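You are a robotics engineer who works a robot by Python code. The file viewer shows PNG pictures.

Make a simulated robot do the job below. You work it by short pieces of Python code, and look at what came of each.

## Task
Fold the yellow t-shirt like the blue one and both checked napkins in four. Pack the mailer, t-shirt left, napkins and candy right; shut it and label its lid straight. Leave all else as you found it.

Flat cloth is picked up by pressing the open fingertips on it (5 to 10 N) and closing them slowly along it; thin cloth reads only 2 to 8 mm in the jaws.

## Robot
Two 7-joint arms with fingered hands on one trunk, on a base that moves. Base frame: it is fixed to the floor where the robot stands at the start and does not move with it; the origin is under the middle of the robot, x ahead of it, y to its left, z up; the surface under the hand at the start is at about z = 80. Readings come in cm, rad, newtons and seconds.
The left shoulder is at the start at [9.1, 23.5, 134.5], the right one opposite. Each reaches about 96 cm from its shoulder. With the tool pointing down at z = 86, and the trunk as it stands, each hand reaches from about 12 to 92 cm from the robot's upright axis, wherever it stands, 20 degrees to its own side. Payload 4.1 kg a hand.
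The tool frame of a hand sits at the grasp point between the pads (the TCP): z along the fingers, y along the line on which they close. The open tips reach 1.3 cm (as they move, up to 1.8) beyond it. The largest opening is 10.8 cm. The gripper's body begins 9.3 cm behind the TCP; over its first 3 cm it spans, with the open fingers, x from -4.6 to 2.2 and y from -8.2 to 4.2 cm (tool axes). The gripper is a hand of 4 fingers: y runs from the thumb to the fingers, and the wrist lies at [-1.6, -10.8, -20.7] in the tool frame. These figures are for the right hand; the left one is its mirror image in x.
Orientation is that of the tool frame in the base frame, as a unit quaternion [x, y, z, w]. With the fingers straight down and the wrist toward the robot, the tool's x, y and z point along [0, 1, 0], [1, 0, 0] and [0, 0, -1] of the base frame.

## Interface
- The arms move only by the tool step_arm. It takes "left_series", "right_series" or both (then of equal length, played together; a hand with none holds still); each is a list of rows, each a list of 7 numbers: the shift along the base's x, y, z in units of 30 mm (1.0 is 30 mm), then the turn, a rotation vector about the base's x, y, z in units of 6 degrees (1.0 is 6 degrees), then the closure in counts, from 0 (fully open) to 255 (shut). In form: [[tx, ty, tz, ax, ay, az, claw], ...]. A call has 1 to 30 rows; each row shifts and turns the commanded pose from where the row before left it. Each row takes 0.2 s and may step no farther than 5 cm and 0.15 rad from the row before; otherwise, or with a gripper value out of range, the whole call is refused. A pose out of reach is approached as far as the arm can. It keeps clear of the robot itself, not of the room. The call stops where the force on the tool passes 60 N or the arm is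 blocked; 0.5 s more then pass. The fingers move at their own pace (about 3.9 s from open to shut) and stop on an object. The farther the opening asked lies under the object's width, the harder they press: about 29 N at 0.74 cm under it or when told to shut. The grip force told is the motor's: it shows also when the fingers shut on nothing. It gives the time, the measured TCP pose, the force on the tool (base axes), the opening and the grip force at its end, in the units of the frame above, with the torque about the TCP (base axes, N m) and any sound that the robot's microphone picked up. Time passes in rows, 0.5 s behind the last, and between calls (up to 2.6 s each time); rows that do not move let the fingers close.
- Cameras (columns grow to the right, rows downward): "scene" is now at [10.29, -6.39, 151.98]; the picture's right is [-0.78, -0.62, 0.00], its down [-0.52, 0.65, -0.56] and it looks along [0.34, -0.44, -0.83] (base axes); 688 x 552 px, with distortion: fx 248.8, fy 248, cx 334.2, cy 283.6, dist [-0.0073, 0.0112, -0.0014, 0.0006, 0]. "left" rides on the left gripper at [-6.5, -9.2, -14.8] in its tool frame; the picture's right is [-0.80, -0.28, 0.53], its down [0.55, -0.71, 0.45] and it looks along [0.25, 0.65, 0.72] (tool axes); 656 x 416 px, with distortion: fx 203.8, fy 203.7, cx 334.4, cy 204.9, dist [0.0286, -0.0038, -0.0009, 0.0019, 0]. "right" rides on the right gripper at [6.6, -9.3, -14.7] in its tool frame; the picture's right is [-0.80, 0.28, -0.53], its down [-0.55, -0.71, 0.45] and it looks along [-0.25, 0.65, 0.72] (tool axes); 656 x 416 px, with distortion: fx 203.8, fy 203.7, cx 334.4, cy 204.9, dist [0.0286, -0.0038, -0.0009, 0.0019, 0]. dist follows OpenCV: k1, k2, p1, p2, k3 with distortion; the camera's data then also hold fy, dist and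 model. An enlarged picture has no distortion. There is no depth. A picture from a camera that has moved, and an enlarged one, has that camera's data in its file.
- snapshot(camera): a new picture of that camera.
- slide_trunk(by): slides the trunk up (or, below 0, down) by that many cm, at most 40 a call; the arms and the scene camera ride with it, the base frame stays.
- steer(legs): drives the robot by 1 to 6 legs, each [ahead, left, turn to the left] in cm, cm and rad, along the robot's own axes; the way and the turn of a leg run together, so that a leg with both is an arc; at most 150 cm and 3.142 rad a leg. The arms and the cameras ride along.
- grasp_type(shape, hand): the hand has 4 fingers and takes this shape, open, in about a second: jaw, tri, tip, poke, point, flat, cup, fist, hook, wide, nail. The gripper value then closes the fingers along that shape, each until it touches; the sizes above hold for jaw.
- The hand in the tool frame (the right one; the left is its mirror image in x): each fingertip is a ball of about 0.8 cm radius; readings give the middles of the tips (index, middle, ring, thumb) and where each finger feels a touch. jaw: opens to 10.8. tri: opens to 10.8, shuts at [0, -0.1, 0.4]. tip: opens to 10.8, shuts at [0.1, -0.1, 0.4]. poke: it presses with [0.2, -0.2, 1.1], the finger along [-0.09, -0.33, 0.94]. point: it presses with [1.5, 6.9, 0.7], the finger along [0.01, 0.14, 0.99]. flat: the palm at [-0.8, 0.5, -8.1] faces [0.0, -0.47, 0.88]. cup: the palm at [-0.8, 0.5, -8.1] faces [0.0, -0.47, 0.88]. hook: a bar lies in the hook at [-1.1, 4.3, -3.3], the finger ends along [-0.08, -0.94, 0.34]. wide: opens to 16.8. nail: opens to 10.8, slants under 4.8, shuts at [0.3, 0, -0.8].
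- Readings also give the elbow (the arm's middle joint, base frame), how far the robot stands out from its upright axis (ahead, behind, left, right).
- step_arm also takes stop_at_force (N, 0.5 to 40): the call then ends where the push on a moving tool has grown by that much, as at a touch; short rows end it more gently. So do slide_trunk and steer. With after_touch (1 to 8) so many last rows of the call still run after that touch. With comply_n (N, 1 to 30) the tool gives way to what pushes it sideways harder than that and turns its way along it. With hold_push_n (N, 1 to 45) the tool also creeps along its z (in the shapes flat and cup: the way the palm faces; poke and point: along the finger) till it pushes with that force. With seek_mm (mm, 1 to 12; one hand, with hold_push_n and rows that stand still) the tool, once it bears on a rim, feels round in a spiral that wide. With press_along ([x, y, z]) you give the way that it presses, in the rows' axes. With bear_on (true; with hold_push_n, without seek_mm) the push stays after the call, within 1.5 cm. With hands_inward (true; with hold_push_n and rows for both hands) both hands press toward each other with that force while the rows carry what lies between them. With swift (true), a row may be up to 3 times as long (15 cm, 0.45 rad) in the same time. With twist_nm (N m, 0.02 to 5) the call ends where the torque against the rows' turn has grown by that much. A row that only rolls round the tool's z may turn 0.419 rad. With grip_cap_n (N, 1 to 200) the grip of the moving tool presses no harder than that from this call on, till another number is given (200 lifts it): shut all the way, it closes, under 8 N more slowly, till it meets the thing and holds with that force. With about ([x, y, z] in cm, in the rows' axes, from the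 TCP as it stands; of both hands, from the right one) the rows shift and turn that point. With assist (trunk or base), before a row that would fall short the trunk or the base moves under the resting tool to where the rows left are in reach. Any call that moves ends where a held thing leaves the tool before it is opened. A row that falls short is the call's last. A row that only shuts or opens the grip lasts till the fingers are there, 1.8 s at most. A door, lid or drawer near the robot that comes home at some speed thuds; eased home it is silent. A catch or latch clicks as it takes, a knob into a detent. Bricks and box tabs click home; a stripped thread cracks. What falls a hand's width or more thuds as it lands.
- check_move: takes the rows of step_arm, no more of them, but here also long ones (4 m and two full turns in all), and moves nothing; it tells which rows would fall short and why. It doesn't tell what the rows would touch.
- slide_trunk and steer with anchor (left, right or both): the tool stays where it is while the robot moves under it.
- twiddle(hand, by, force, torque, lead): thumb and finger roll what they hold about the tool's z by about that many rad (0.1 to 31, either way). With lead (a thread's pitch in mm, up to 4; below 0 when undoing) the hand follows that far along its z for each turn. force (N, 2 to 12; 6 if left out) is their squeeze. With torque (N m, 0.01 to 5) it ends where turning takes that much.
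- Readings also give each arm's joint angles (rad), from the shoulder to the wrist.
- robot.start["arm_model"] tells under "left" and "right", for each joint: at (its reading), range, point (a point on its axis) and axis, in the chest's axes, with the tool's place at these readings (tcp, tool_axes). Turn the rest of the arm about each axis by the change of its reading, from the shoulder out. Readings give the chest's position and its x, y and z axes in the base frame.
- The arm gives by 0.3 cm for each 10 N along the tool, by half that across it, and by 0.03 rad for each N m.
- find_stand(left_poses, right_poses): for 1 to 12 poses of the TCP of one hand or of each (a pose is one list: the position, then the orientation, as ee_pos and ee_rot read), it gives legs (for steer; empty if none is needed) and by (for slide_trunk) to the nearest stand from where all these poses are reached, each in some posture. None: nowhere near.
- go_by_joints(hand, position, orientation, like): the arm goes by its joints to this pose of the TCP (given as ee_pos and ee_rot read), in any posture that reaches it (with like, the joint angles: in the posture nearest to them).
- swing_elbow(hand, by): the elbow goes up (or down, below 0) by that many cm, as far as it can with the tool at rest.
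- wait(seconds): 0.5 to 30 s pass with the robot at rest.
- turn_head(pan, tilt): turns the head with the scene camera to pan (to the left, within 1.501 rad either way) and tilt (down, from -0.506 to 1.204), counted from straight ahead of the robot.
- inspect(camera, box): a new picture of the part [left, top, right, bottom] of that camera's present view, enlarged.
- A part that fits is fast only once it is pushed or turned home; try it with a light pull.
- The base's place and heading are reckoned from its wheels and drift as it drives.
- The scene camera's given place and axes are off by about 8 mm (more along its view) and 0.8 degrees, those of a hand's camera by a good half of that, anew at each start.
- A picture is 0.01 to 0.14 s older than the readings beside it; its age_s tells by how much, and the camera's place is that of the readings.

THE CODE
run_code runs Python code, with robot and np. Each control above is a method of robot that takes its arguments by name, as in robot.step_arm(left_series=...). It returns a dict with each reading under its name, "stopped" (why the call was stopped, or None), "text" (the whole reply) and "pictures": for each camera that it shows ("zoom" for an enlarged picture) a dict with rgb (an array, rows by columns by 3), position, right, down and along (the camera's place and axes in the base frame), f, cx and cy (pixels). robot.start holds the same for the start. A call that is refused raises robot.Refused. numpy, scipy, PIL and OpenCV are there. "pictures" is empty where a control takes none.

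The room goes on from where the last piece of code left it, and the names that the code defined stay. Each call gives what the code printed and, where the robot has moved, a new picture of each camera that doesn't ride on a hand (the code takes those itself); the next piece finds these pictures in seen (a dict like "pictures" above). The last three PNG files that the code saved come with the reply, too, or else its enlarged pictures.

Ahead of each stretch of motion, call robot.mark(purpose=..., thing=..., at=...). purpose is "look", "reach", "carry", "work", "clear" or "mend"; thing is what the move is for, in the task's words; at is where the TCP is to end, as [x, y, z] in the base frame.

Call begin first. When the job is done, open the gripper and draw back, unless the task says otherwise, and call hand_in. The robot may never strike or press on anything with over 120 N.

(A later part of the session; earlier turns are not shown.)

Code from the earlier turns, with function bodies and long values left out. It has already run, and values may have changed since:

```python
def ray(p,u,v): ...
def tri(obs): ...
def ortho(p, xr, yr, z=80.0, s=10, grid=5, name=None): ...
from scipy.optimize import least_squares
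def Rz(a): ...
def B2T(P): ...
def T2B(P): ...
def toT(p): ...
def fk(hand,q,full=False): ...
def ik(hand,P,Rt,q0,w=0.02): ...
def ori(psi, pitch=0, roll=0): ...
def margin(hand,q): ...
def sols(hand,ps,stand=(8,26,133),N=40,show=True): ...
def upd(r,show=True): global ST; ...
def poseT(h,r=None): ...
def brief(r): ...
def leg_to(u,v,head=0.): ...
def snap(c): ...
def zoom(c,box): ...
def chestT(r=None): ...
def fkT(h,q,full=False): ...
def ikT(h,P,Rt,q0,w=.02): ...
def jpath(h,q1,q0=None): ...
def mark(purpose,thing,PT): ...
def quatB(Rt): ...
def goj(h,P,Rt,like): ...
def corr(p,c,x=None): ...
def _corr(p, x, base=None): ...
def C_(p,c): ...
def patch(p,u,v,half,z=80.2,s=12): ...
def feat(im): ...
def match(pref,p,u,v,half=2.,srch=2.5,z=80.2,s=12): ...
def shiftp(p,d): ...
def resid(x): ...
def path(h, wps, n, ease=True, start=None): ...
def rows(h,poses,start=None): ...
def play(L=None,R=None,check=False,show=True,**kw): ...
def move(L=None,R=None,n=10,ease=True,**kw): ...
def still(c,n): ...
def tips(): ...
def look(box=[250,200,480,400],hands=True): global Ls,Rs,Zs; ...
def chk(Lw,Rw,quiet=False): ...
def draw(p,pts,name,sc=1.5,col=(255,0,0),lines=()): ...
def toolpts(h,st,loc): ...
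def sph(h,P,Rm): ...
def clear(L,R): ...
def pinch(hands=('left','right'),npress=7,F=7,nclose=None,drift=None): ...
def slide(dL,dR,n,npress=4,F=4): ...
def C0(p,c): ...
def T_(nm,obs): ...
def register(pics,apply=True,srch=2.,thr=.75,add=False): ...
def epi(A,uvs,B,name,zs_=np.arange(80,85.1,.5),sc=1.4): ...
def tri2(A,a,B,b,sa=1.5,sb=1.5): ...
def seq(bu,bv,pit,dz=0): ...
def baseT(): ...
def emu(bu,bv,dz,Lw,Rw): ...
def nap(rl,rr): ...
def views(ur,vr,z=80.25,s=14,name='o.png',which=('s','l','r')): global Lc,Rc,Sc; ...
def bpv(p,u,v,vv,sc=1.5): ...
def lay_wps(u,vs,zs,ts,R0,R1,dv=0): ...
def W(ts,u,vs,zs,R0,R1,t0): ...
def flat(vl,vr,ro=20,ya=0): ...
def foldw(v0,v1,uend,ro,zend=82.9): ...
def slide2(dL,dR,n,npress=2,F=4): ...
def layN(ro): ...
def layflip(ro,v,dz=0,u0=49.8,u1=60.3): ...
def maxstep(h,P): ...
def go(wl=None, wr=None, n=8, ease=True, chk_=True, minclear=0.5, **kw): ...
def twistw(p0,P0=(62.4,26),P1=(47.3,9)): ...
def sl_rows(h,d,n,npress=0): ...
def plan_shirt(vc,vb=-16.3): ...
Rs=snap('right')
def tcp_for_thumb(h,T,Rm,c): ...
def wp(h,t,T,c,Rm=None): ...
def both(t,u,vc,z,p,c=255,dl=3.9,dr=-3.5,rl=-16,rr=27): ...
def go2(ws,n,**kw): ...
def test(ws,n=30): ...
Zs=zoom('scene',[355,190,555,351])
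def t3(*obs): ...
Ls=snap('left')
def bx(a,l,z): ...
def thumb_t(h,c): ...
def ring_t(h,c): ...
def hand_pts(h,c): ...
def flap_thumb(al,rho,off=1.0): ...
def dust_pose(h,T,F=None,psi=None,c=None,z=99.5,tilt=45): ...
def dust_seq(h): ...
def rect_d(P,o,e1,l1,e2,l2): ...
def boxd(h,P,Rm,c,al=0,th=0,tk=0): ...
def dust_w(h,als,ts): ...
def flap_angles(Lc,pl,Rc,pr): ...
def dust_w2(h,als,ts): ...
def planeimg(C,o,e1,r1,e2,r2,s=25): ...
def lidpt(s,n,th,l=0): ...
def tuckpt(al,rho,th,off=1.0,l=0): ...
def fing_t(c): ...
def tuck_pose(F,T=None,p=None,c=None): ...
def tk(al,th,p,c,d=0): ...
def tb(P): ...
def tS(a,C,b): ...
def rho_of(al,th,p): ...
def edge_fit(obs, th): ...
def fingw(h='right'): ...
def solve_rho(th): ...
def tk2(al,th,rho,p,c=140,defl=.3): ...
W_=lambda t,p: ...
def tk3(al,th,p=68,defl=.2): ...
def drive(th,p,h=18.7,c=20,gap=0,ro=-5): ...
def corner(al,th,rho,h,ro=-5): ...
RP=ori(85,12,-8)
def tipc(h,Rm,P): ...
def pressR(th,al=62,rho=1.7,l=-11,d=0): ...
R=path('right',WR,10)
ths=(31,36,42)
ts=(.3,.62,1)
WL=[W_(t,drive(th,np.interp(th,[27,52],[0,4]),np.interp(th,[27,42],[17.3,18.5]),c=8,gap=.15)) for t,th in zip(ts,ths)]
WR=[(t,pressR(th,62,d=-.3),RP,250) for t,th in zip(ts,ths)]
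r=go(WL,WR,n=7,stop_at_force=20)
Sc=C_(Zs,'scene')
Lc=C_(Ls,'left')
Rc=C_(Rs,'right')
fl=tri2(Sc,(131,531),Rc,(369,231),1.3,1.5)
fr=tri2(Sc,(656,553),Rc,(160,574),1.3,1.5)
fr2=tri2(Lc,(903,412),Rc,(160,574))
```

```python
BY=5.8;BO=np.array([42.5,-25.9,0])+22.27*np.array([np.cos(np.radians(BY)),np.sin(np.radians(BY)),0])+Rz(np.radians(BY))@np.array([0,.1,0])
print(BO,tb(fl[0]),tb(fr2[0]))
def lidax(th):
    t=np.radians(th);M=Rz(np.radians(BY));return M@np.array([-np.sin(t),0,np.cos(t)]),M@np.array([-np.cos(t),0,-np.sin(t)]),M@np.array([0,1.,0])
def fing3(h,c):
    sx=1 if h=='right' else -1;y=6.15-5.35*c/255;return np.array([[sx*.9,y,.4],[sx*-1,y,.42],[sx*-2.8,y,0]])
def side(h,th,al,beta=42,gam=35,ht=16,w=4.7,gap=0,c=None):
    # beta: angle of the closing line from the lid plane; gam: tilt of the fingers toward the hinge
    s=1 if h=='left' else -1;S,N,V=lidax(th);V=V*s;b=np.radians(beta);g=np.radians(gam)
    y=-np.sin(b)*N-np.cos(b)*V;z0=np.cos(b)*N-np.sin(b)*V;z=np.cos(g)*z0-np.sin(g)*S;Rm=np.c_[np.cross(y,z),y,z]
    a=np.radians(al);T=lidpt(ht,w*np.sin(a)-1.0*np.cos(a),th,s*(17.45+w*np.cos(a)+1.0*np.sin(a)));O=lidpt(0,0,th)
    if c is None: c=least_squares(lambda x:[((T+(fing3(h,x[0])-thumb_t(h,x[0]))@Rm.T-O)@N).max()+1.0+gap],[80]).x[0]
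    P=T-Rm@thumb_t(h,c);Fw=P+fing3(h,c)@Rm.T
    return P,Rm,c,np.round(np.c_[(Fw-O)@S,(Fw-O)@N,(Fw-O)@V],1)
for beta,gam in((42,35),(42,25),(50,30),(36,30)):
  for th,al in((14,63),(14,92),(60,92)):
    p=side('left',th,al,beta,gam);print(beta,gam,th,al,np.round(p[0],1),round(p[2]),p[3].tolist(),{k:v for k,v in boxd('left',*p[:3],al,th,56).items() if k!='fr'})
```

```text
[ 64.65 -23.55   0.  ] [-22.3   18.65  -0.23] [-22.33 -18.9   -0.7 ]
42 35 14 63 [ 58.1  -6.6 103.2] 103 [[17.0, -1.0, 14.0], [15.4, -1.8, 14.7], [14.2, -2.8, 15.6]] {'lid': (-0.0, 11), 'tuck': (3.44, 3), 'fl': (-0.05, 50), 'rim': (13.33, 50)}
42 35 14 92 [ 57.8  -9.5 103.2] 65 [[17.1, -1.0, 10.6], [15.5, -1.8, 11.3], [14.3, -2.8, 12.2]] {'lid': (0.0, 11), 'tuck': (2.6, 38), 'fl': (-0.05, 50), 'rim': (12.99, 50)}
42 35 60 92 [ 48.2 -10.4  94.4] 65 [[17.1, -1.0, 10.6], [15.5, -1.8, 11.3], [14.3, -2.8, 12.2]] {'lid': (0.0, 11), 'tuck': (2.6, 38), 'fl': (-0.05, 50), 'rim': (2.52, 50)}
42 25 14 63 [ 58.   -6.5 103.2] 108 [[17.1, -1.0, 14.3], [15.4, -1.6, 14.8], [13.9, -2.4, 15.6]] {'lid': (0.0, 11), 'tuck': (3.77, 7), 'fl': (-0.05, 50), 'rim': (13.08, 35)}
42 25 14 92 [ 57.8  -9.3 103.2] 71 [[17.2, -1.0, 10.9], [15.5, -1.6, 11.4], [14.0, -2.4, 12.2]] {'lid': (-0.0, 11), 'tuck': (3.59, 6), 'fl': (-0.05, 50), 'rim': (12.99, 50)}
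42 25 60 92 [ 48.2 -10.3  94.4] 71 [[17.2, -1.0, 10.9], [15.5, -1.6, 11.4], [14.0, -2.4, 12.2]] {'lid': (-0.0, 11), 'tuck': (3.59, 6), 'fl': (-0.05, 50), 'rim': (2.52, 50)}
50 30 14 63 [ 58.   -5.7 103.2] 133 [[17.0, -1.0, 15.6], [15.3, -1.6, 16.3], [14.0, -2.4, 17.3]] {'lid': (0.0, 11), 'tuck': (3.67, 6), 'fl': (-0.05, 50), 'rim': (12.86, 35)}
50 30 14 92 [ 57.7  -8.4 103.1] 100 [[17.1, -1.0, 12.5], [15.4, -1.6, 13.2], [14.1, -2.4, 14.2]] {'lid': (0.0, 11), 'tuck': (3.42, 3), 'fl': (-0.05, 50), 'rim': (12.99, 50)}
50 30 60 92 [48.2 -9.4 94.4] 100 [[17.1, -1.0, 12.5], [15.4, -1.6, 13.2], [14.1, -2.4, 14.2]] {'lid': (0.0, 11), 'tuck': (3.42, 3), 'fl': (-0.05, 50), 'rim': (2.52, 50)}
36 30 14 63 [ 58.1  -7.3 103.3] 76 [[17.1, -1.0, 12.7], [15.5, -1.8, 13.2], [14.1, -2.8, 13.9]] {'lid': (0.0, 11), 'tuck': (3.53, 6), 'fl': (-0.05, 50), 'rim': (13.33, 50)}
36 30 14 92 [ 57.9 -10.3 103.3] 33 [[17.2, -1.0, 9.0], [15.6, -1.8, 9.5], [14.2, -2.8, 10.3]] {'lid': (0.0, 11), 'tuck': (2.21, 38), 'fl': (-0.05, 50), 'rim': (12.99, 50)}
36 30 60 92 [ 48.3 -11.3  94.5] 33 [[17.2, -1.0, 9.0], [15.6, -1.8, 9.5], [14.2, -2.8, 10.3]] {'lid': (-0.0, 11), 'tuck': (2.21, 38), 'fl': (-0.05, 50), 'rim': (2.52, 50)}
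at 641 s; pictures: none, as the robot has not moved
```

```python
BETA,GAM,CS=50,28,100
sd=lambda h,th,al,**k:side(h,th,al,BETA,GAM,c=CS,**k)
VV=Rz(np.radians(BY))@np.array([0,1.,0]);UU=Rz(np.radians(BY))@np.array([1.,0,0])
d20=drive(20,-3,18.6,8);d12=drive(11.5,-6,19,8)
preL=sd('left',13,52);preR=sd('right',13,52)
Pr,Rr=poseT('right')
WL=[(.1,poseT('left')[0]+[.6,0,.3],None,8),W_(.25,d20),W_(.4,d12),(.65,d12[0]+11*VV+[.8,0,1],Rz(np.radians(-12))@ori(BY,-2,-12),8),(.85,preL[0]+1.5*VV+[.8,0,1.5],preL[1],40),(1,preL[0],preL[1],CS)]
WR=[(.15,Pr+[0,-1,4],Rr,250),(.55,preR[0]-7*VV+[0,0,7],preR[1],90),(.8,preR[0]-3*VV+[.3,0,2],preR[1],70),(1,preR[0],preR[1],CS)]
n=26;L=path('left',WL,n,False);R=path('right',WR,n,False)
ths=np.interp(np.arange(1,n+1)/n,[0,.1,.25,.36,1],[27.6,27,20,14,14])
print([min(v[0] for v in boxd('left',*p,63,t,56).values()) for p,t in zip(L,ths)]);print([min(v[0] for v in boxd('right',*p,63,t,56).values()) for p,t in zip(R,ths)])
print(clear(L,R),maxstep('left',L),maxstep('right',R));play(L,R,check=True)
seq=lambda h:[sd(h,14,92)[:2]]+[sd(h,t,92)[:2] for t in(30,45,60)]
chk([p[:2] for p in L[1::2]]+seq('left'),[p[:2] for p in R[1::2]]+seq('right'))
```

```text
[-0.58, -0.37, -0.28, -0.27, -0.15, -0.04, -0.01, 0.21, 0.41, 0.73, 0.88, 1.01, 1.15, 1.3, 1.28, 1.09, 0.83, -0.31, 1.4, -0.02, 2.04, 3.07, 2.95, 2.64, 2.03, 0.96]
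[-0.46, 0.78, 1.49, 1.25, 0.61, 0.05, -0.49, 0.75, 0.72, 1.48, 2.7, 3.92, 5.13, 5.88, 5.84, 5.39, 4.81, 4.25, 3.76, 3.4, 3.21, 2.99, 2.75, 2.2, 1.57, 0.96]
[ 6.7  7.   6.7  6.3  7.   8.4 10.3 12.5 14.9 17.1 19.2 21.6 24.3 26.8 28.9 30.6 31.9 33.2 34.4 35.7 36.6 36.7 36.1 35.4 34.4 33. ] (np.float64(2.6296397624760774), np.float64(0.17806243378653833)) (np.float64(2.3892530425188863), np.float64(0.1106702058109015))
right hand would fall short: row 12, 13, 14, 15, 16, 17, 18, 19, 20, 21, 22, 23, 24, 25, 26 (row 12: the arm is stretched; short by 1.9 cm and 0.105 rad; the last pose is in reach with the trunk moved by -15.0 cm; with assist the robot looks for a place from which the rows are in reach)
left fingertips at the last pose, as now bent (base frame): [[55.4, -31.9, 105.1], [56.5, -31.6, 103.4], [57.8, -31.0, 102.3], [50.1, -21.6, 101.7]]
right fingertips at the last pose, as now bent (base frame): [[43.2, -61.1, 103.8], [44.0, -61.9, 102.4], [44.7, -63.1, 101.3], [41.6, -62.5, 102.8]]
    right hand would fall short: row 6, 7, 8, 9, 10, 11, 12, 13 (row 6: the arm is stretched; short by 1.9 cm and 0.105 rad; another posture of the arm reaches the last pose; with assist the robot looks for a place from which the rows are in reach)
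at 641 s; pictures: scene
```

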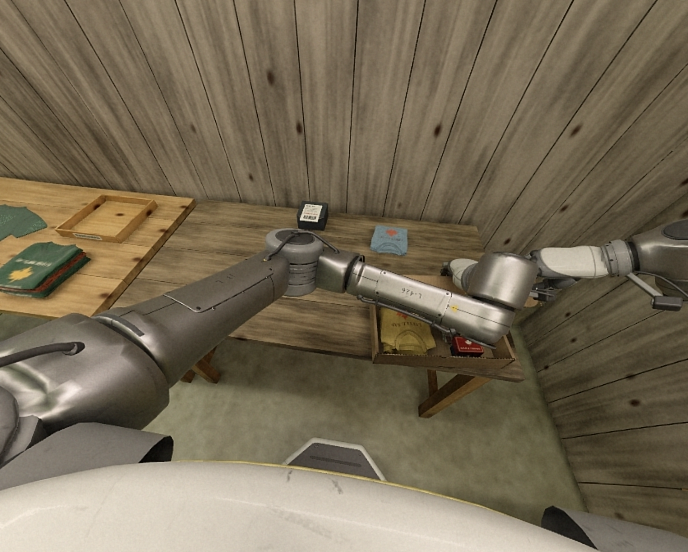

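```python
for beta,gam in((50,40),(50,50),(50,60),(55,50),(45,50)):
    p=side('right',14,92,beta,gam,ht=16.8);c=p[2];q=side('right',13,52,beta,gam,ht=16.8,c=c)
    print(beta,gam,np.round(p[0],1),round(c),p[3].tolist(),{k:v for k,v in boxd('right',*p[:3],92,14,56).items() if k in('lid','tuck','fr')},{k:v for k,v in boxd('right',*q[:3],63,14,56).items() if k in('lid','tuck','fr')})
    chk(None,[(q[0]-4*VV+[0,0,5],q[1]),(q[0]-1.5*VV,q[1]),q[:2],p[:2],side('right',35,92,beta,gam-10,ht=16.8)[:2],side('right',60,92,beta,gam-25,ht=16.8)[:2]])
```

```text
50 40 [ 60.7 -39.6 103.9] 97 [[17.7, -1.0, 12.3], [16.3, -1.8, 13.2], [15.2, -2.7, 14.3]] {'lid': (0.0, 11), 'tuck': (2.52, 3), 'fr': (-0.05, 50)} {'lid': (1.95, 11), 'tuck': (4.17, 7), 'fr': (0.96, 50)}
    right hand would fall short: row 1 (row 1: the arm is stretched; short by 0.7 cm and 0.035 rad; another posture of the arm reaches the last pose; with assist the robot looks for a place from which the rows are in reach)
50 50 [ 60.7 -39.5 103.9] 94 [[17.6, -1.0, 12.1], [16.3, -1.9, 13.2], [15.5, -3.0, 14.5]] {'lid': (0.0, 11), 'tuck': (2.04, 3), 'fr': (-0.05, 50)} {'lid': (1.95, 11), 'tuck': (3.95, 6), 'fr': (0.96, 50)}
    every row is in reach
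50 60 [ 60.6 -39.4 103.9] 91 [[17.4, -1.0, 11.9], [16.4, -2.1, 13.2], [15.9, -3.2, 14.5]] {'lid': (0.0, 11), 'tuck': (1.46, 38), 'fr': (-0.05, 50)} {'lid': (1.95, 11), 'tuck': (3.55, 3), 'fr': (0.96, 50)}
    every row is in reach
55 50 [ 60.7 -40.  103.9] 110 [[17.5, -1.0, 13.0], [16.3, -1.8, 14.2], [15.5, -2.8, 15.6]] {'lid': (-0.0, 11), 'tuck': (2.01, 2), 'fr': (-0.05, 50)} {'lid': (1.95, 11), 'tuck': (3.98, 6), 'fr': (0.96, 50)}
    every row is in reach
45 50 [ 60.6 -38.9 103.9] 73 [[17.6, -1.0, 11.0], [16.4, -2.0, 12.0], [15.5, -3.2, 13.2]] {'lid': (-0.0, 11), 'tuck': (1.8, 38), 'fr': (-0.05, 50)} {'lid': (1.95, 11), 'tuck': (3.9, 6), 'fr': (0.96, 50)}
    every row is in reach
at 641 s; pictures: scene
```

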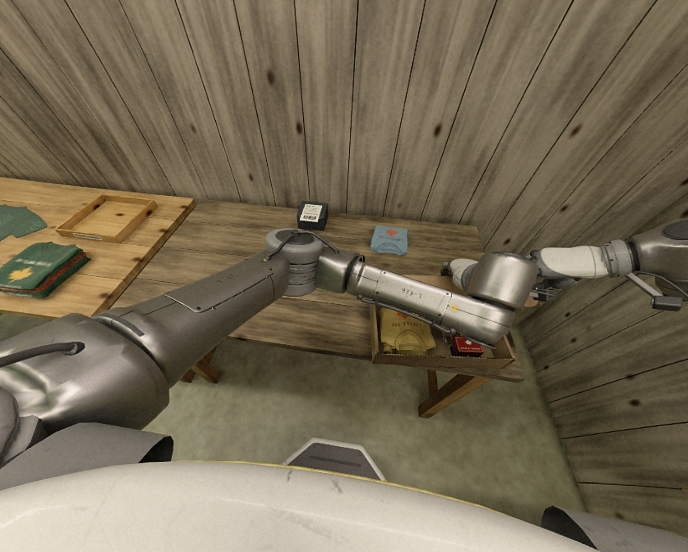

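```python
gamf=lambda th:np.interp(th,[14,60],[55,30])
sd=lambda h,th,al,c=None,**k:side(h,th,al,50,gamf(th),ht=16.8,c=c,**k)
preL=sd('left',13,52,93);preR=sd('right',13,52,93)
WL=[(.1,poseT('left')[0]+[.6,0,.3],None,8),W_(.24,d20),W_(.38,d12),(.6,d12[0]+11*VV+[.7,0,2.5],ori(BY-6,-3,-10),8),(.82,preL[0]+1*VV+[1.2,0,3],Rz(np.radians(10))@preL[1],20),(1,preL[0],preL[1],93)]
WR=[(.15,Pr+[0,-1,4.5],Rr,250),(.35,Pr+[2,-7,8],ori(75,8,-2),180),(.6,preR[0]-4*VV+[0,0,8],preR[1],70),(.82,preR[0]-1.5*VV+[.3,0,2.5],preR[1],60),(1,preR[0],preR[1],93)]
n=26;L=path('left',WL,n,False);R=path('right',WR,n,False)
ths=np.interp(np.arange(1,n+1)/n,[0,.1,.24,.34,1],[27.6,27,20,14,14])
print([min(v[0] for v in boxd('left',*p,63,t,56).values()) for p,t in zip(L,ths)]);print([min(v[0] for v in boxd('right',*p,63,t,56).values()) for p,t in zip(R,ths)])
print(clear(L,R).min(),maxstep('left',L),maxstep('right',R))
seq=lambda h:[sd(h,t,92)[:2] for t in(14,30,45,60)]
chk([p[:2] for p in L[1::2]]+seq('left'),[p[:2] for p in R[1::2]]+seq('right'))
```

```text
[-0.59, -0.37, -0.29, -0.27, -0.13, -0.03, 0.02, 0.25, 0.46, 0.82, 1.02, 1.28, 1.55, 1.75, 1.65, 1.37, 0.33, -0.09, 1.47, 1.34, 2.06, 2.23, 2.23, 2.06, 1.67, 0.96]
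[-0.52, 0.63, 1.45, 1.78, 2.01, 2.38, 2.73, 3.3, 3.19, 3.17, 3.4, 3.93, 4.4, 4.7, 5.09, 5.02, 4.49, 3.98, 3.69, 3.53, 3.09, 2.67, 2.23, 1.79, 1.36, 0.96]
5.8 (np.float64(2.5482310868718367), np.float64(0.10094665564858107)) (np.float64(2.076610432660104), np.float64(0.09901241209886341))
    every row is in reach
at 641 s; pictures: scene
```

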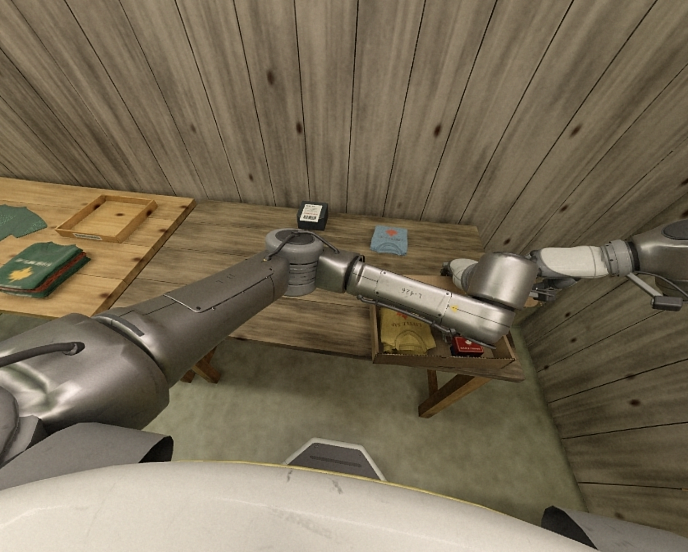

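```python
mark('mend','mailer lid dust flaps',d12[0])
r=go([(.25,poseT('left')[0]+[.6,0,.3],None,8),W_(.62,d20),W_(1,d12)],[(.35,Pr+[0,-1,4.5],Rr,250),(.7,Pr+[2,-7,8],ori(75,8,-2),170),(1,preR[0]-4.5*VV+[0,0,9],ori(60,5,5),110)],n=11)
print([l for l in r['text'].split('\n') if 'touch' in l or 'sound' in l])
look([345,195,575,400])
```

```text
rows 11 clear 6.2
t 643.3 stopped: None | robot [-0.82, 1.69, -0.375] chest z 133.09
  left T [ 56.08 -24.08 107.22] y [ 0.99  0.09 -0.12] z [-0.11 -0.1  -0.99] F [-0.35 -0.46  0.1 ] open 10.11 grip 0.1 
      q [ 1.36  0.01 -1.24  1.51  0.75 -1.68  1.79] elbow [ 43.  13. 124.]
  right T [ 63.38 -46.68 112.99] y [0.5  0.86 0.08] z [-0.04  0.12 -0.99] F [-1.1   0.85 -0.5 ] open 4.03 grip 0.1 
      q [ 1.12  1.38 -1.35  1.06 -0.59  1.2   1.76] elbow [ 26. -57. 136.]
  * left joints allow a turn about the tool's z of: [2.443, -0.698]
  * right joints allow a turn about the tool's z of: [0.873, -0.873]
[]
at 644 s; pictures: scene, l.png, r.png, s.png
```

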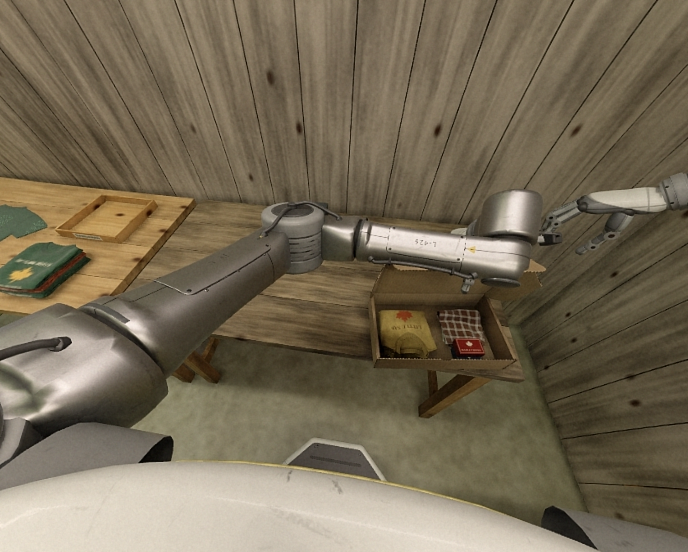

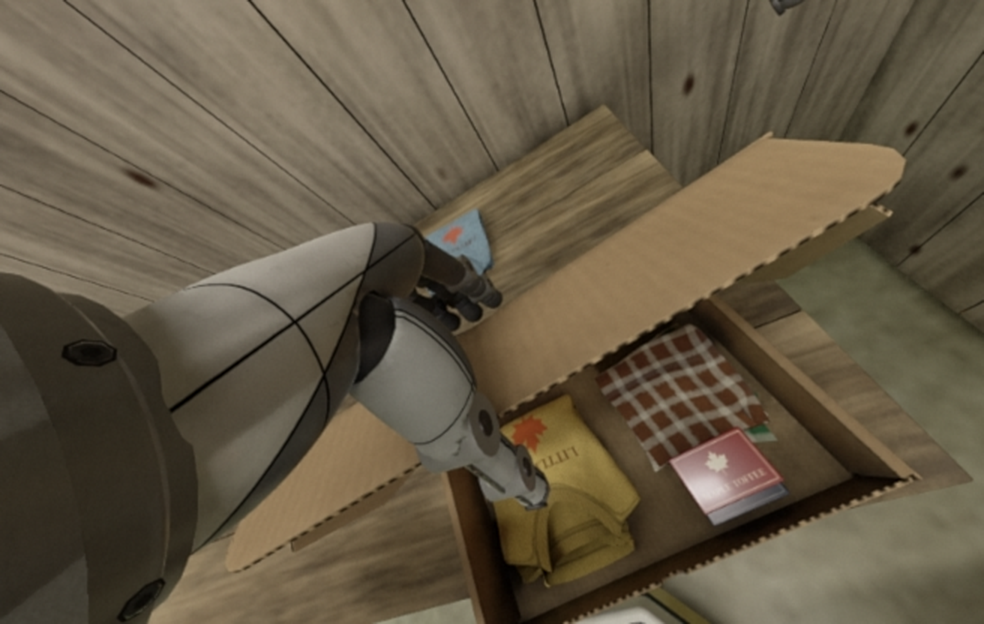

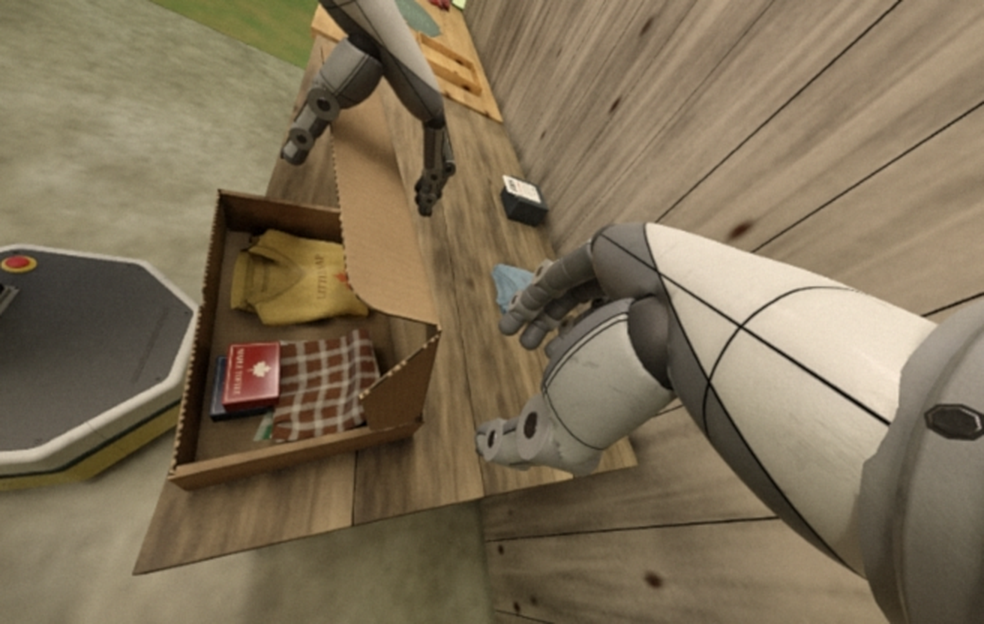

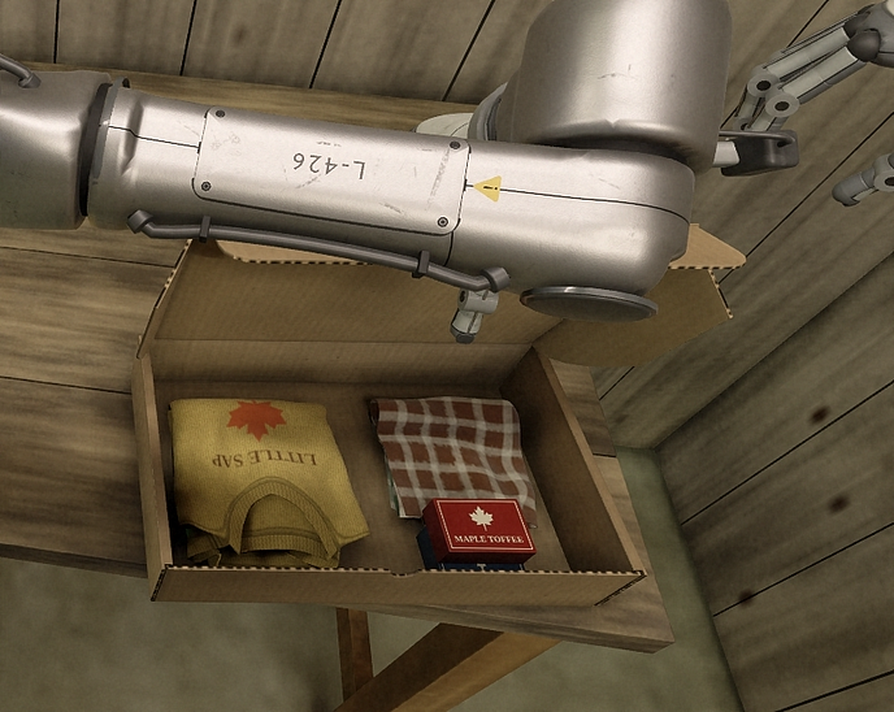

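```python
Sc=C_(Zs,'scene');Lc=C_(Ls,'left');Rc=C_(Rs,'right')
print('frontL',tS((164,568),Rc,(219,191)),'frontR',tS((638,572),Rc,(172,472)))
print('lidTR',tb(tri2(Lc,(770,133),Rc,(438,326))[0]),'flapR',tb(tri2(Lc,(891,212),Rc,(360,399))[0]),'flapL',tS((138,351),Lc,(293,549)))
WL=[(.35,d12[0]+11*VV+[.7,0,4.5],ori(BY-6,-3,-10),8),(.7,preL[0]+1*VV+[1.0,0,4.5],Rz(np.radians(10))@preL[1],20),(1,preL[0],preL[1],93)]
WR=[(.4,preR[0]-3*VV+[0,0,6.5],preR[1],70),(.75,preR[0]-1.5*VV+[.3,0,2.5],preR[1],60),(1,preR[0],preR[1],93)]
n=16;L=path('left',WL,n);R=path('right',WR,n)
print([min(v[0] for v in boxd('left',*p,63,14,56).values()) for p in L]);print([min(v[0] for v in boxd('right',*p,63,14,56).values()) for p in R])
```

```text
frontL (array([-23.59,  18.53,  -0.28]), array([0.06, 0.06])) frontR (array([-22.37, -18.56,  -0.09]), array([0.04, 0.04]))
lidTR [ -5.64 -17.1   21.68] flapR [-10.31 -20.22  17.17] flapL (array([-12.22,  22.2 ,  15.18]), array([1.47, 1.47]))
[0.97, 1.27, 1.62, 1.94, 1.79, 1.59, 0.66, -0.15, 2.35, 2.63, 2.53, 2.36, 2.2, 1.88, 1.45, 0.96]
[4.41, 4.39, 4.36, 4.31, 4.25, 4.2, 4.1, 3.82, 3.63, 3.47, 3.04, 2.66, 2.18, 1.72, 1.31, 0.96]
at 644 s; pictures: none, as the robot has not moved
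```

```python
fc=(bx(-23.59,18.53,0)+bx(-22.37,-18.56,0))/2;BY=7.7;BO=fc+22.3*np.array([np.cos(np.radians(BY)),np.sin(np.radians(BY)),0]);print(fc,BO)
RPu=ori(4,38,-6);ft=fing_t(200)
F0=bx(-22.5-2.2,5,84.6);F1=np.array([46.6-.95,F0[1]+1.0,84.6]);print(F0,F1)
Pl,Rl=poseT('left')
WL=[(.2,Pl+[0,0,7.5],Rl,20),(.42,[46,-23.5,116.5],ori(5,8,-6),80),(.68,[37.5,-23,103],ori(5,28,-6),180),(1,F0-RPu@ft,RPu,200)]
L=path('left',WL,20);print([min(v[0] for v in boxd('left',*p,63,14,56).values()) for p in L])
mark('mend','mailer',F1-RPu@ft)
r=go(WL,None,n=20)
r=go([(1,F1-ori(0,38,-6)@ft,ori(0,38,-6),200)],None,n=8,stop_at_force=12)
print([l for l in r['text'].split('\n') if 'touch' in l or 'sound' in l])
look([345,195,575,400])
```

```text
[ 41.79 -25.89   0.  ] [ 63.88 -22.9    0.  ]
[ 38.74 -21.25  84.6 ] [ 45.65 -20.25  84.6 ]
[1.26, 1.45, 1.71, 2.68, 3.43, 4.15, 4.68, 4.26, 5.28, 6.13, 8.0, 10.36, 12.28, 10.94, 8.34, 5.7, 3.27, 1.69, 1.54, 1.58]
rows 20 clear 17.8
Traceback (most recent call last):
  File "code236", line 8, in <module>
    r=go(WL,None,n=20)
  File "code153", line 19, in go
    if 'every row is in reach' not in t: raise Exception(t)
                                         ^^^^^^^^^^^^^^^^^^
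Exception: left hand would fall short: row 12, 13, 14, 15, 16, 17, 18, 19, 20 (row 12: the arm would meet the robot's body; short by 1.2 cm and 0.017 rad; the last pose is in reach with the trunk moved by -5.0 cm; with assist the robot looks for a place from which the rows are in reach)
left fingertips at the last pose, as now bent (base frame): [[30.7, -35.2, 87.1], [31.3, -33.5, 86.9], [31.9, -31.9, 87.2], [22.3, -30.9, 79.8]]
at 644 s; pictures: scene
```

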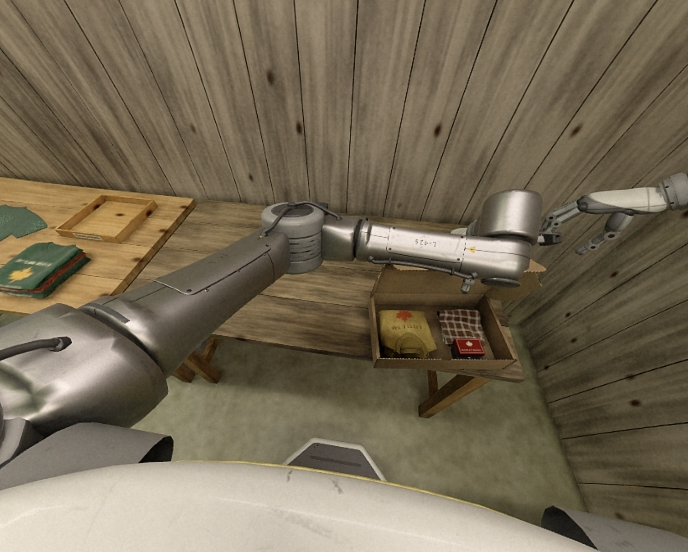

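```python
RPu=ori(-45,22,22);H=hand_pts('left',200);Wp=H[:,:3]@RPu.T
low=Wp[:,2]<3.2;i=np.argmax(np.where(low,Wp[:,0]+H[:,3],-9));print(i,Wp[i],H[i,3],'lowest',(Wp[:,2]-H[:,3]).min())
zT=84.6
P0=np.r_[bx(-22.5-2.2,5,0)[:2]-Wp[i,:2],zT];P1=np.r_[np.array([46.6-H[i,3],bx(-22.5-2.2,5,0)[1]+1])-Wp[i,:2],zT];print(P0,P1)
WL=[(.2,Pl+[0,0,7.5],Rl,20),(.42,[47,-22.5,116.5],ori(-8,5,0),80),(.68,[38.5,-20.5,103],ori(-32,16,14),180),(1,P0,RPu,200)]
L=path('left',WL,20);print([min(v[0] for v in boxd('left',*p,63,14,56).values()) for p in L])
chk([p[:2] for p in L]+[(P1,RPu)],None)
```

```text
35 [2.84 0.83 1.7 ] 0.85 lowest -1.8899955150670993
[ 35.9  -22.09  84.6 ] [ 42.91 -21.09  84.6 ]
[1.26, 1.45, 1.71, 2.68, 3.43, 4.1, 4.79, 4.26, 4.68, 4.69, 5.59, 7.74, 9.68, 10.98, 8.38, 6.0, 3.92, 2.44, 1.62, 1.7]
    every row is in reach
at 644 s; pictures: scene
```

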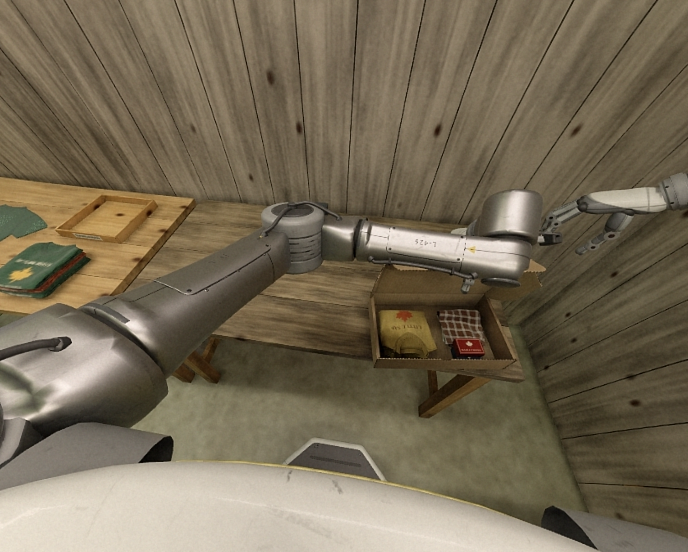

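```python
P0[2]=P1[2]=83.4
WL[-1]=(1,P0,RPu,200)
mark('mend','mailer',P1)
r=go(WL,None,n=20)
r=go([(1,P1,RPu,200)],None,n=8,stop_at_force=12)
print([l for l in r['text'].split('\n') if 'touch' in l or 'sound' in l])
look([345,195,575,400])
```

```text
rows 20 clear 17.8
t 647.9 stopped: None | robot [-0.82, 1.69, -0.375] chest z 133.08
  left T [ 35.8  -22.07  83.43] y [ 0.65 -0.65  0.38] z [ 0.52  0.02 -0.86] F [-0.85 -2.17  0.6 ] open 2.39 grip 0.0 
      q [ 0.96 -0.1  -2.1   1.59 -0.25 -1.58  1.68] elbow [ 34.  14. 109.]
  right T [ 63.36 -46.62 113.03] y [0.5  0.86 0.08] z [-0.04  0.12 -0.99] F [-0.61  0.19 -0.1 ] open 6.06 grip 0.0 
      q [ 1.13  1.39 -1.38  1.06 -0.58  1.19  1.75] elbow [ 27. -57. 136.]
  * left joints allow a turn about the tool's z of: [1.396, -0.524]
rows 8 clear 36.0
t 651.1 stopped: None | robot [-0.82, 1.69, -0.375] chest z 133.09
  left T [ 42.97 -21.11  83.4 ] y [ 0.66 -0.65  0.38] z [ 0.51  0.02 -0.86] F [-1.11  0.09 -1.4 ] open 2.44 grip 0.0 
      q [ 0.92  0.01 -1.95  1.53 -0.31 -1.39  1.57] elbow [ 35.  18. 108.]
  right T [ 63.37 -46.63 112.99] y [0.5  0.86 0.08] z [-0.04  0.12 -0.99] F [-0.56  0.32 -0.1 ] open 6.06 grip 0.1 
      q [ 1.13  1.39 -1.38  1.06 -0.58  1.19  1.75] elbow [ 27. -57. 136.]
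  * left_touch: [-, -, [3.33, 4.04, -0.9], -]
  * left joints allow a turn about the tool's z of: [1.571, -0.698]
['left_touch: [-, -, [3.33, 4.04, -0.9], -]']
at 651 s; pictures: scene, l.png, r.png, s.png
```

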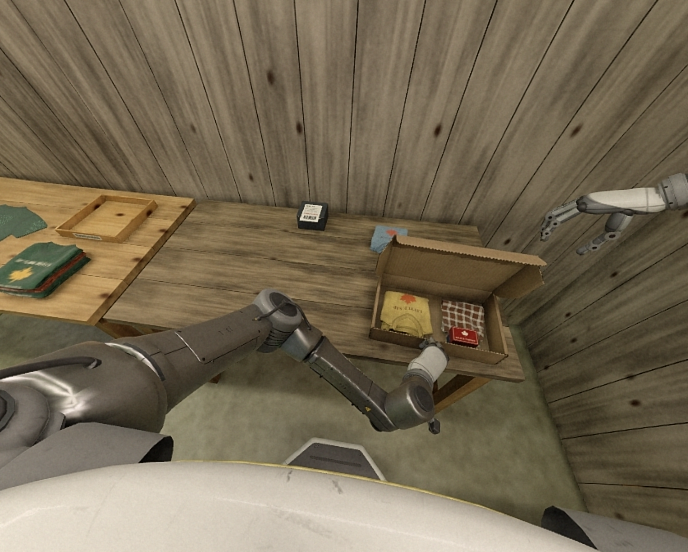

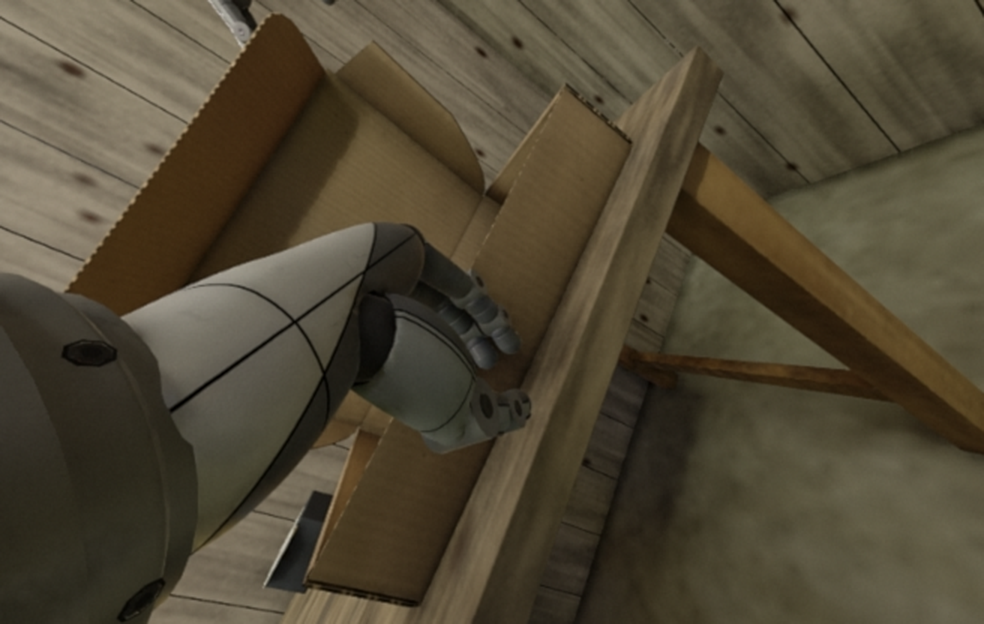

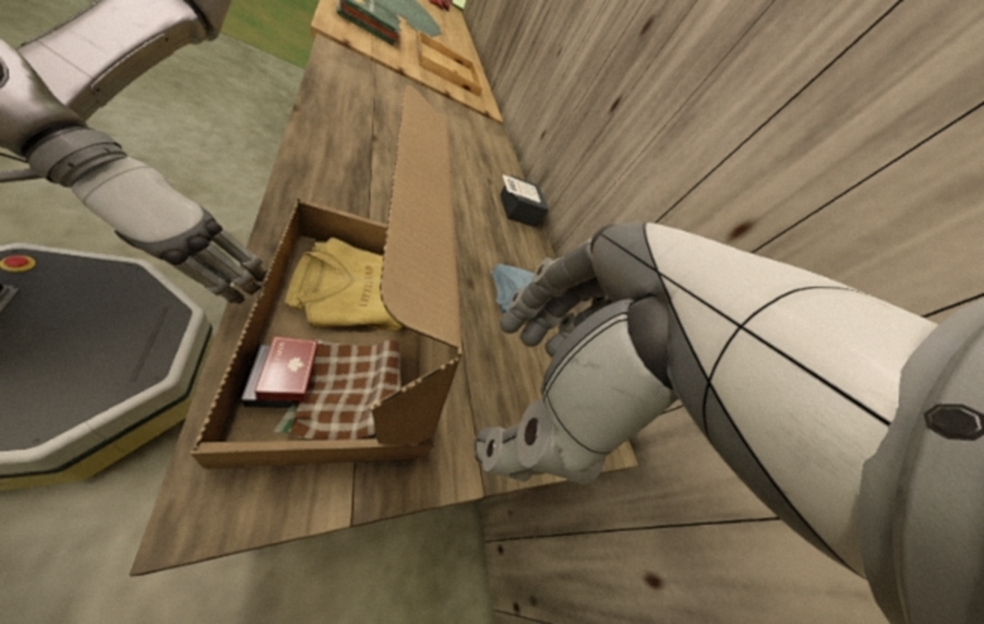

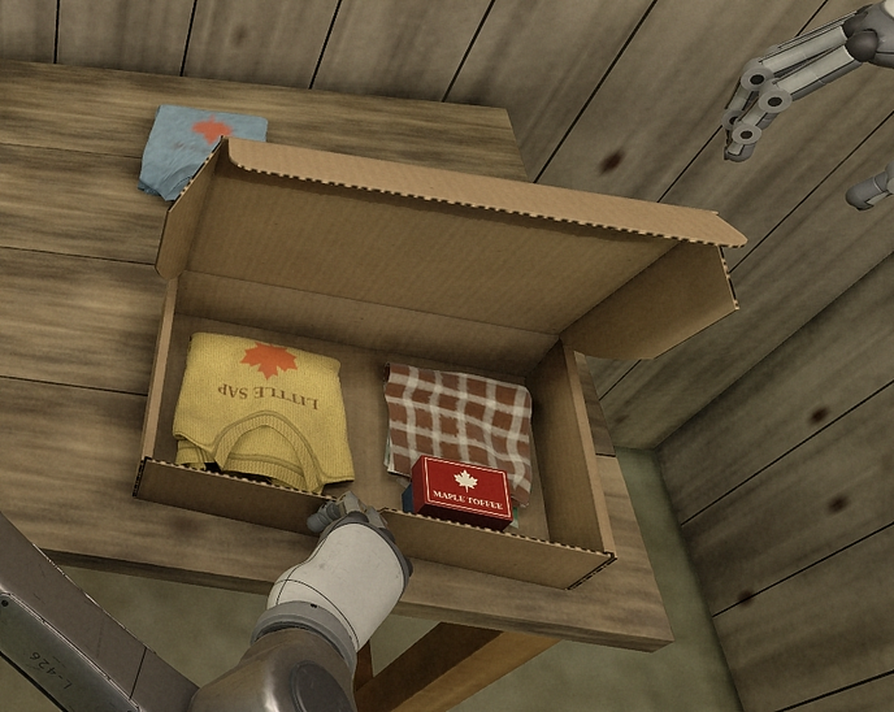

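```python
Sc=C_(Zs,'scene');Lc=C_(Ls,'left');Rc=C_(Rs,'right')
def setbox(fl,fr):
    global BO,BY
    d=fl-fr;BY=float(np.degrees(np.arctan2(-d[0],d[1])));BO=np.r_[((fl+fr)/2)[:2],0]+Rz(np.radians(BY))@np.array([22.3,.1,0]);print('box',BO,BY,np.linalg.norm(d))
fl=tri2(Sc,(146,457),Rc,(298,201),1.3,1.5);fr=tri2(Sc,(611,553),Rc,(196,447),1.3,1.5);print(fl,fr,tri2(Sc,(146,457),Lc,(307,580),1.3,1.5),tri2(Sc,(611,553),Lc,(565,85),1.3,1.5))
setbox(fl[0],fr[0])
print('lidTR',tS((717,212),Rc,(459,349)),'flapR',tS((738,308),Rc,(373,408)),tS((738,308),Lc,(373,41)))
for k,p in(('lidTL',(222,137)),('flapL',(169,208))):
    w=ray(Sc,(p[0]+.5)/1.3-.5,(p[1]+.5)/1.3-.5);o=np.array(Sc['position']);zz=87.5+(21.4 if k=='lidTL' else 17.1);print(k,tb(o+w*(zz-o[2])/w[2]))
```

```text
(array([48.53, -5.64, 87.43]), array([0.11, 0.11])) (array([ 45.42, -42.45,  87.65]), array([0.04, 0.04])) (array([48.55, -5.51, 87.46]), array([0.11, 0.11])) (array([ 45.37, -42.77,  87.42]), array([0.27, 0.27]))
box [ 69.2  -25.83   0.  ] -4.83329091848829 36.945658076575704
lidTR (array([ -5.49, -17.58,  21.58]), array([0.01, 0.01])) flapR (array([-10.19, -20.48,  17.13]), array([0.01, 0.01])) (array([-10.18, -20.57,  17.09]), array([0.06, 0.06]))
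lidTL [-5.5  17.56 21.4 ]
flapL [-9.71 20.51 17.1 ]
at 651 s; pictures: none, as the robot has not moved
```

```python
VV=Rz(np.radians(BY))@np.array([0,1.,0]);UU=Rz(np.radians(BY))@np.array([1.,0,0])
preL=sd('left',14.5,55,93);preR=sd('right',14.5,55,93);Pl,Rl=poseT('left')
WL=[(.15,Pl+[-3,2,3],Rl,190),(.45,[45,-4,99],ori(-48,15,10),100),(.75,preL[0]+7*VV+[-.5,0,1.5],preL[1],60),(.9,preL[0]+2*VV+[0,0,.5],preL[1],80),(1,preL[0],preL[1],93)]
WR=[(.5,preR[0]-3*VV+[0,0,6.5],preR[1],70),(.8,preR[0]-1.5*VV+[.3,0,2.5],preR[1],70),(1,preR[0],preR[1],93)]
n=19;L=path('left',WL,n);R=path('right',WR,n)
print([min(v[0] for v in boxd('left',*p,62,14.8,56).values()) for p in L]);print([min(v[0] for v in boxd('right',*p,62,14.8,56).values()) for p in R])
seq=lambda h:[sd(h,t,92)[:2] for t in(15,30,45,60)]
t=chk([p[:2] for p in L]+seq('left'),[p[:2] for p in R]+seq('right'))
if 'every row' in t:
    mark('reach','mailer lid dust flaps',preL[0]);r=go(WL,WR,n=n);look([325,195,595,400])
```

```text
[1.64, 2.62, 3.41, 3.64, 4.03, 5.25, 7.29, 9.61, 9.7, 4.5, -0.41, 1.42, 3.49, 3.27, 2.17, 1.98, 1.78, 1.07, 0.56]
[3.84, 3.92, 3.99, 4.02, 4.03, 4.01, 3.97, 3.92, 3.89, 3.73, 3.42, 3.23, 3.01, 2.54, 2.13, 1.7, 1.27, 0.89, 0.56]
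    every row is in reach
rows 28 clear 31.8
t 657.3 stopped: None | robot [-0.82, 1.69, -0.375] chest z 132.97
  left T [ 66.49  -7.36 104.2 ] y [ 0.68 -0.71  0.19] z [-0.2  -0.43 -0.88] F [-1.36  0.96  2.8 ] open 6.84 grip 0.1 
      q [ 1.59  0.63 -2.01  1.54  0.87  0.13  1.36] elbow [ 45.  33. 137.]
  right T [ 63.4  -43.61 104.2 ] y [0.8  0.57 0.19] z [-0.12  0.46 -0.88] F [ 0.43 -1.34  0.5 ] open 6.4 grip 3.1 
      q [ 0.88  1.31 -1.33  1.07 -0.29  0.99  1.93] elbow [ 25. -57. 129.]
  * left_touch: [-, [0.64, 5.92, -0.47], -, -]
  * right_touch: [[1.31, 3.84, 0.7], -, -, [0.09, -3.11, 0.67]]
  * left joints allow a turn about the tool's z of: [1.047, -2.618]
  * right joints allow a turn about the tool's z of: [0.873, -0.698]
at 658 s; pictures: scene, l.png, r.png, s.png
```

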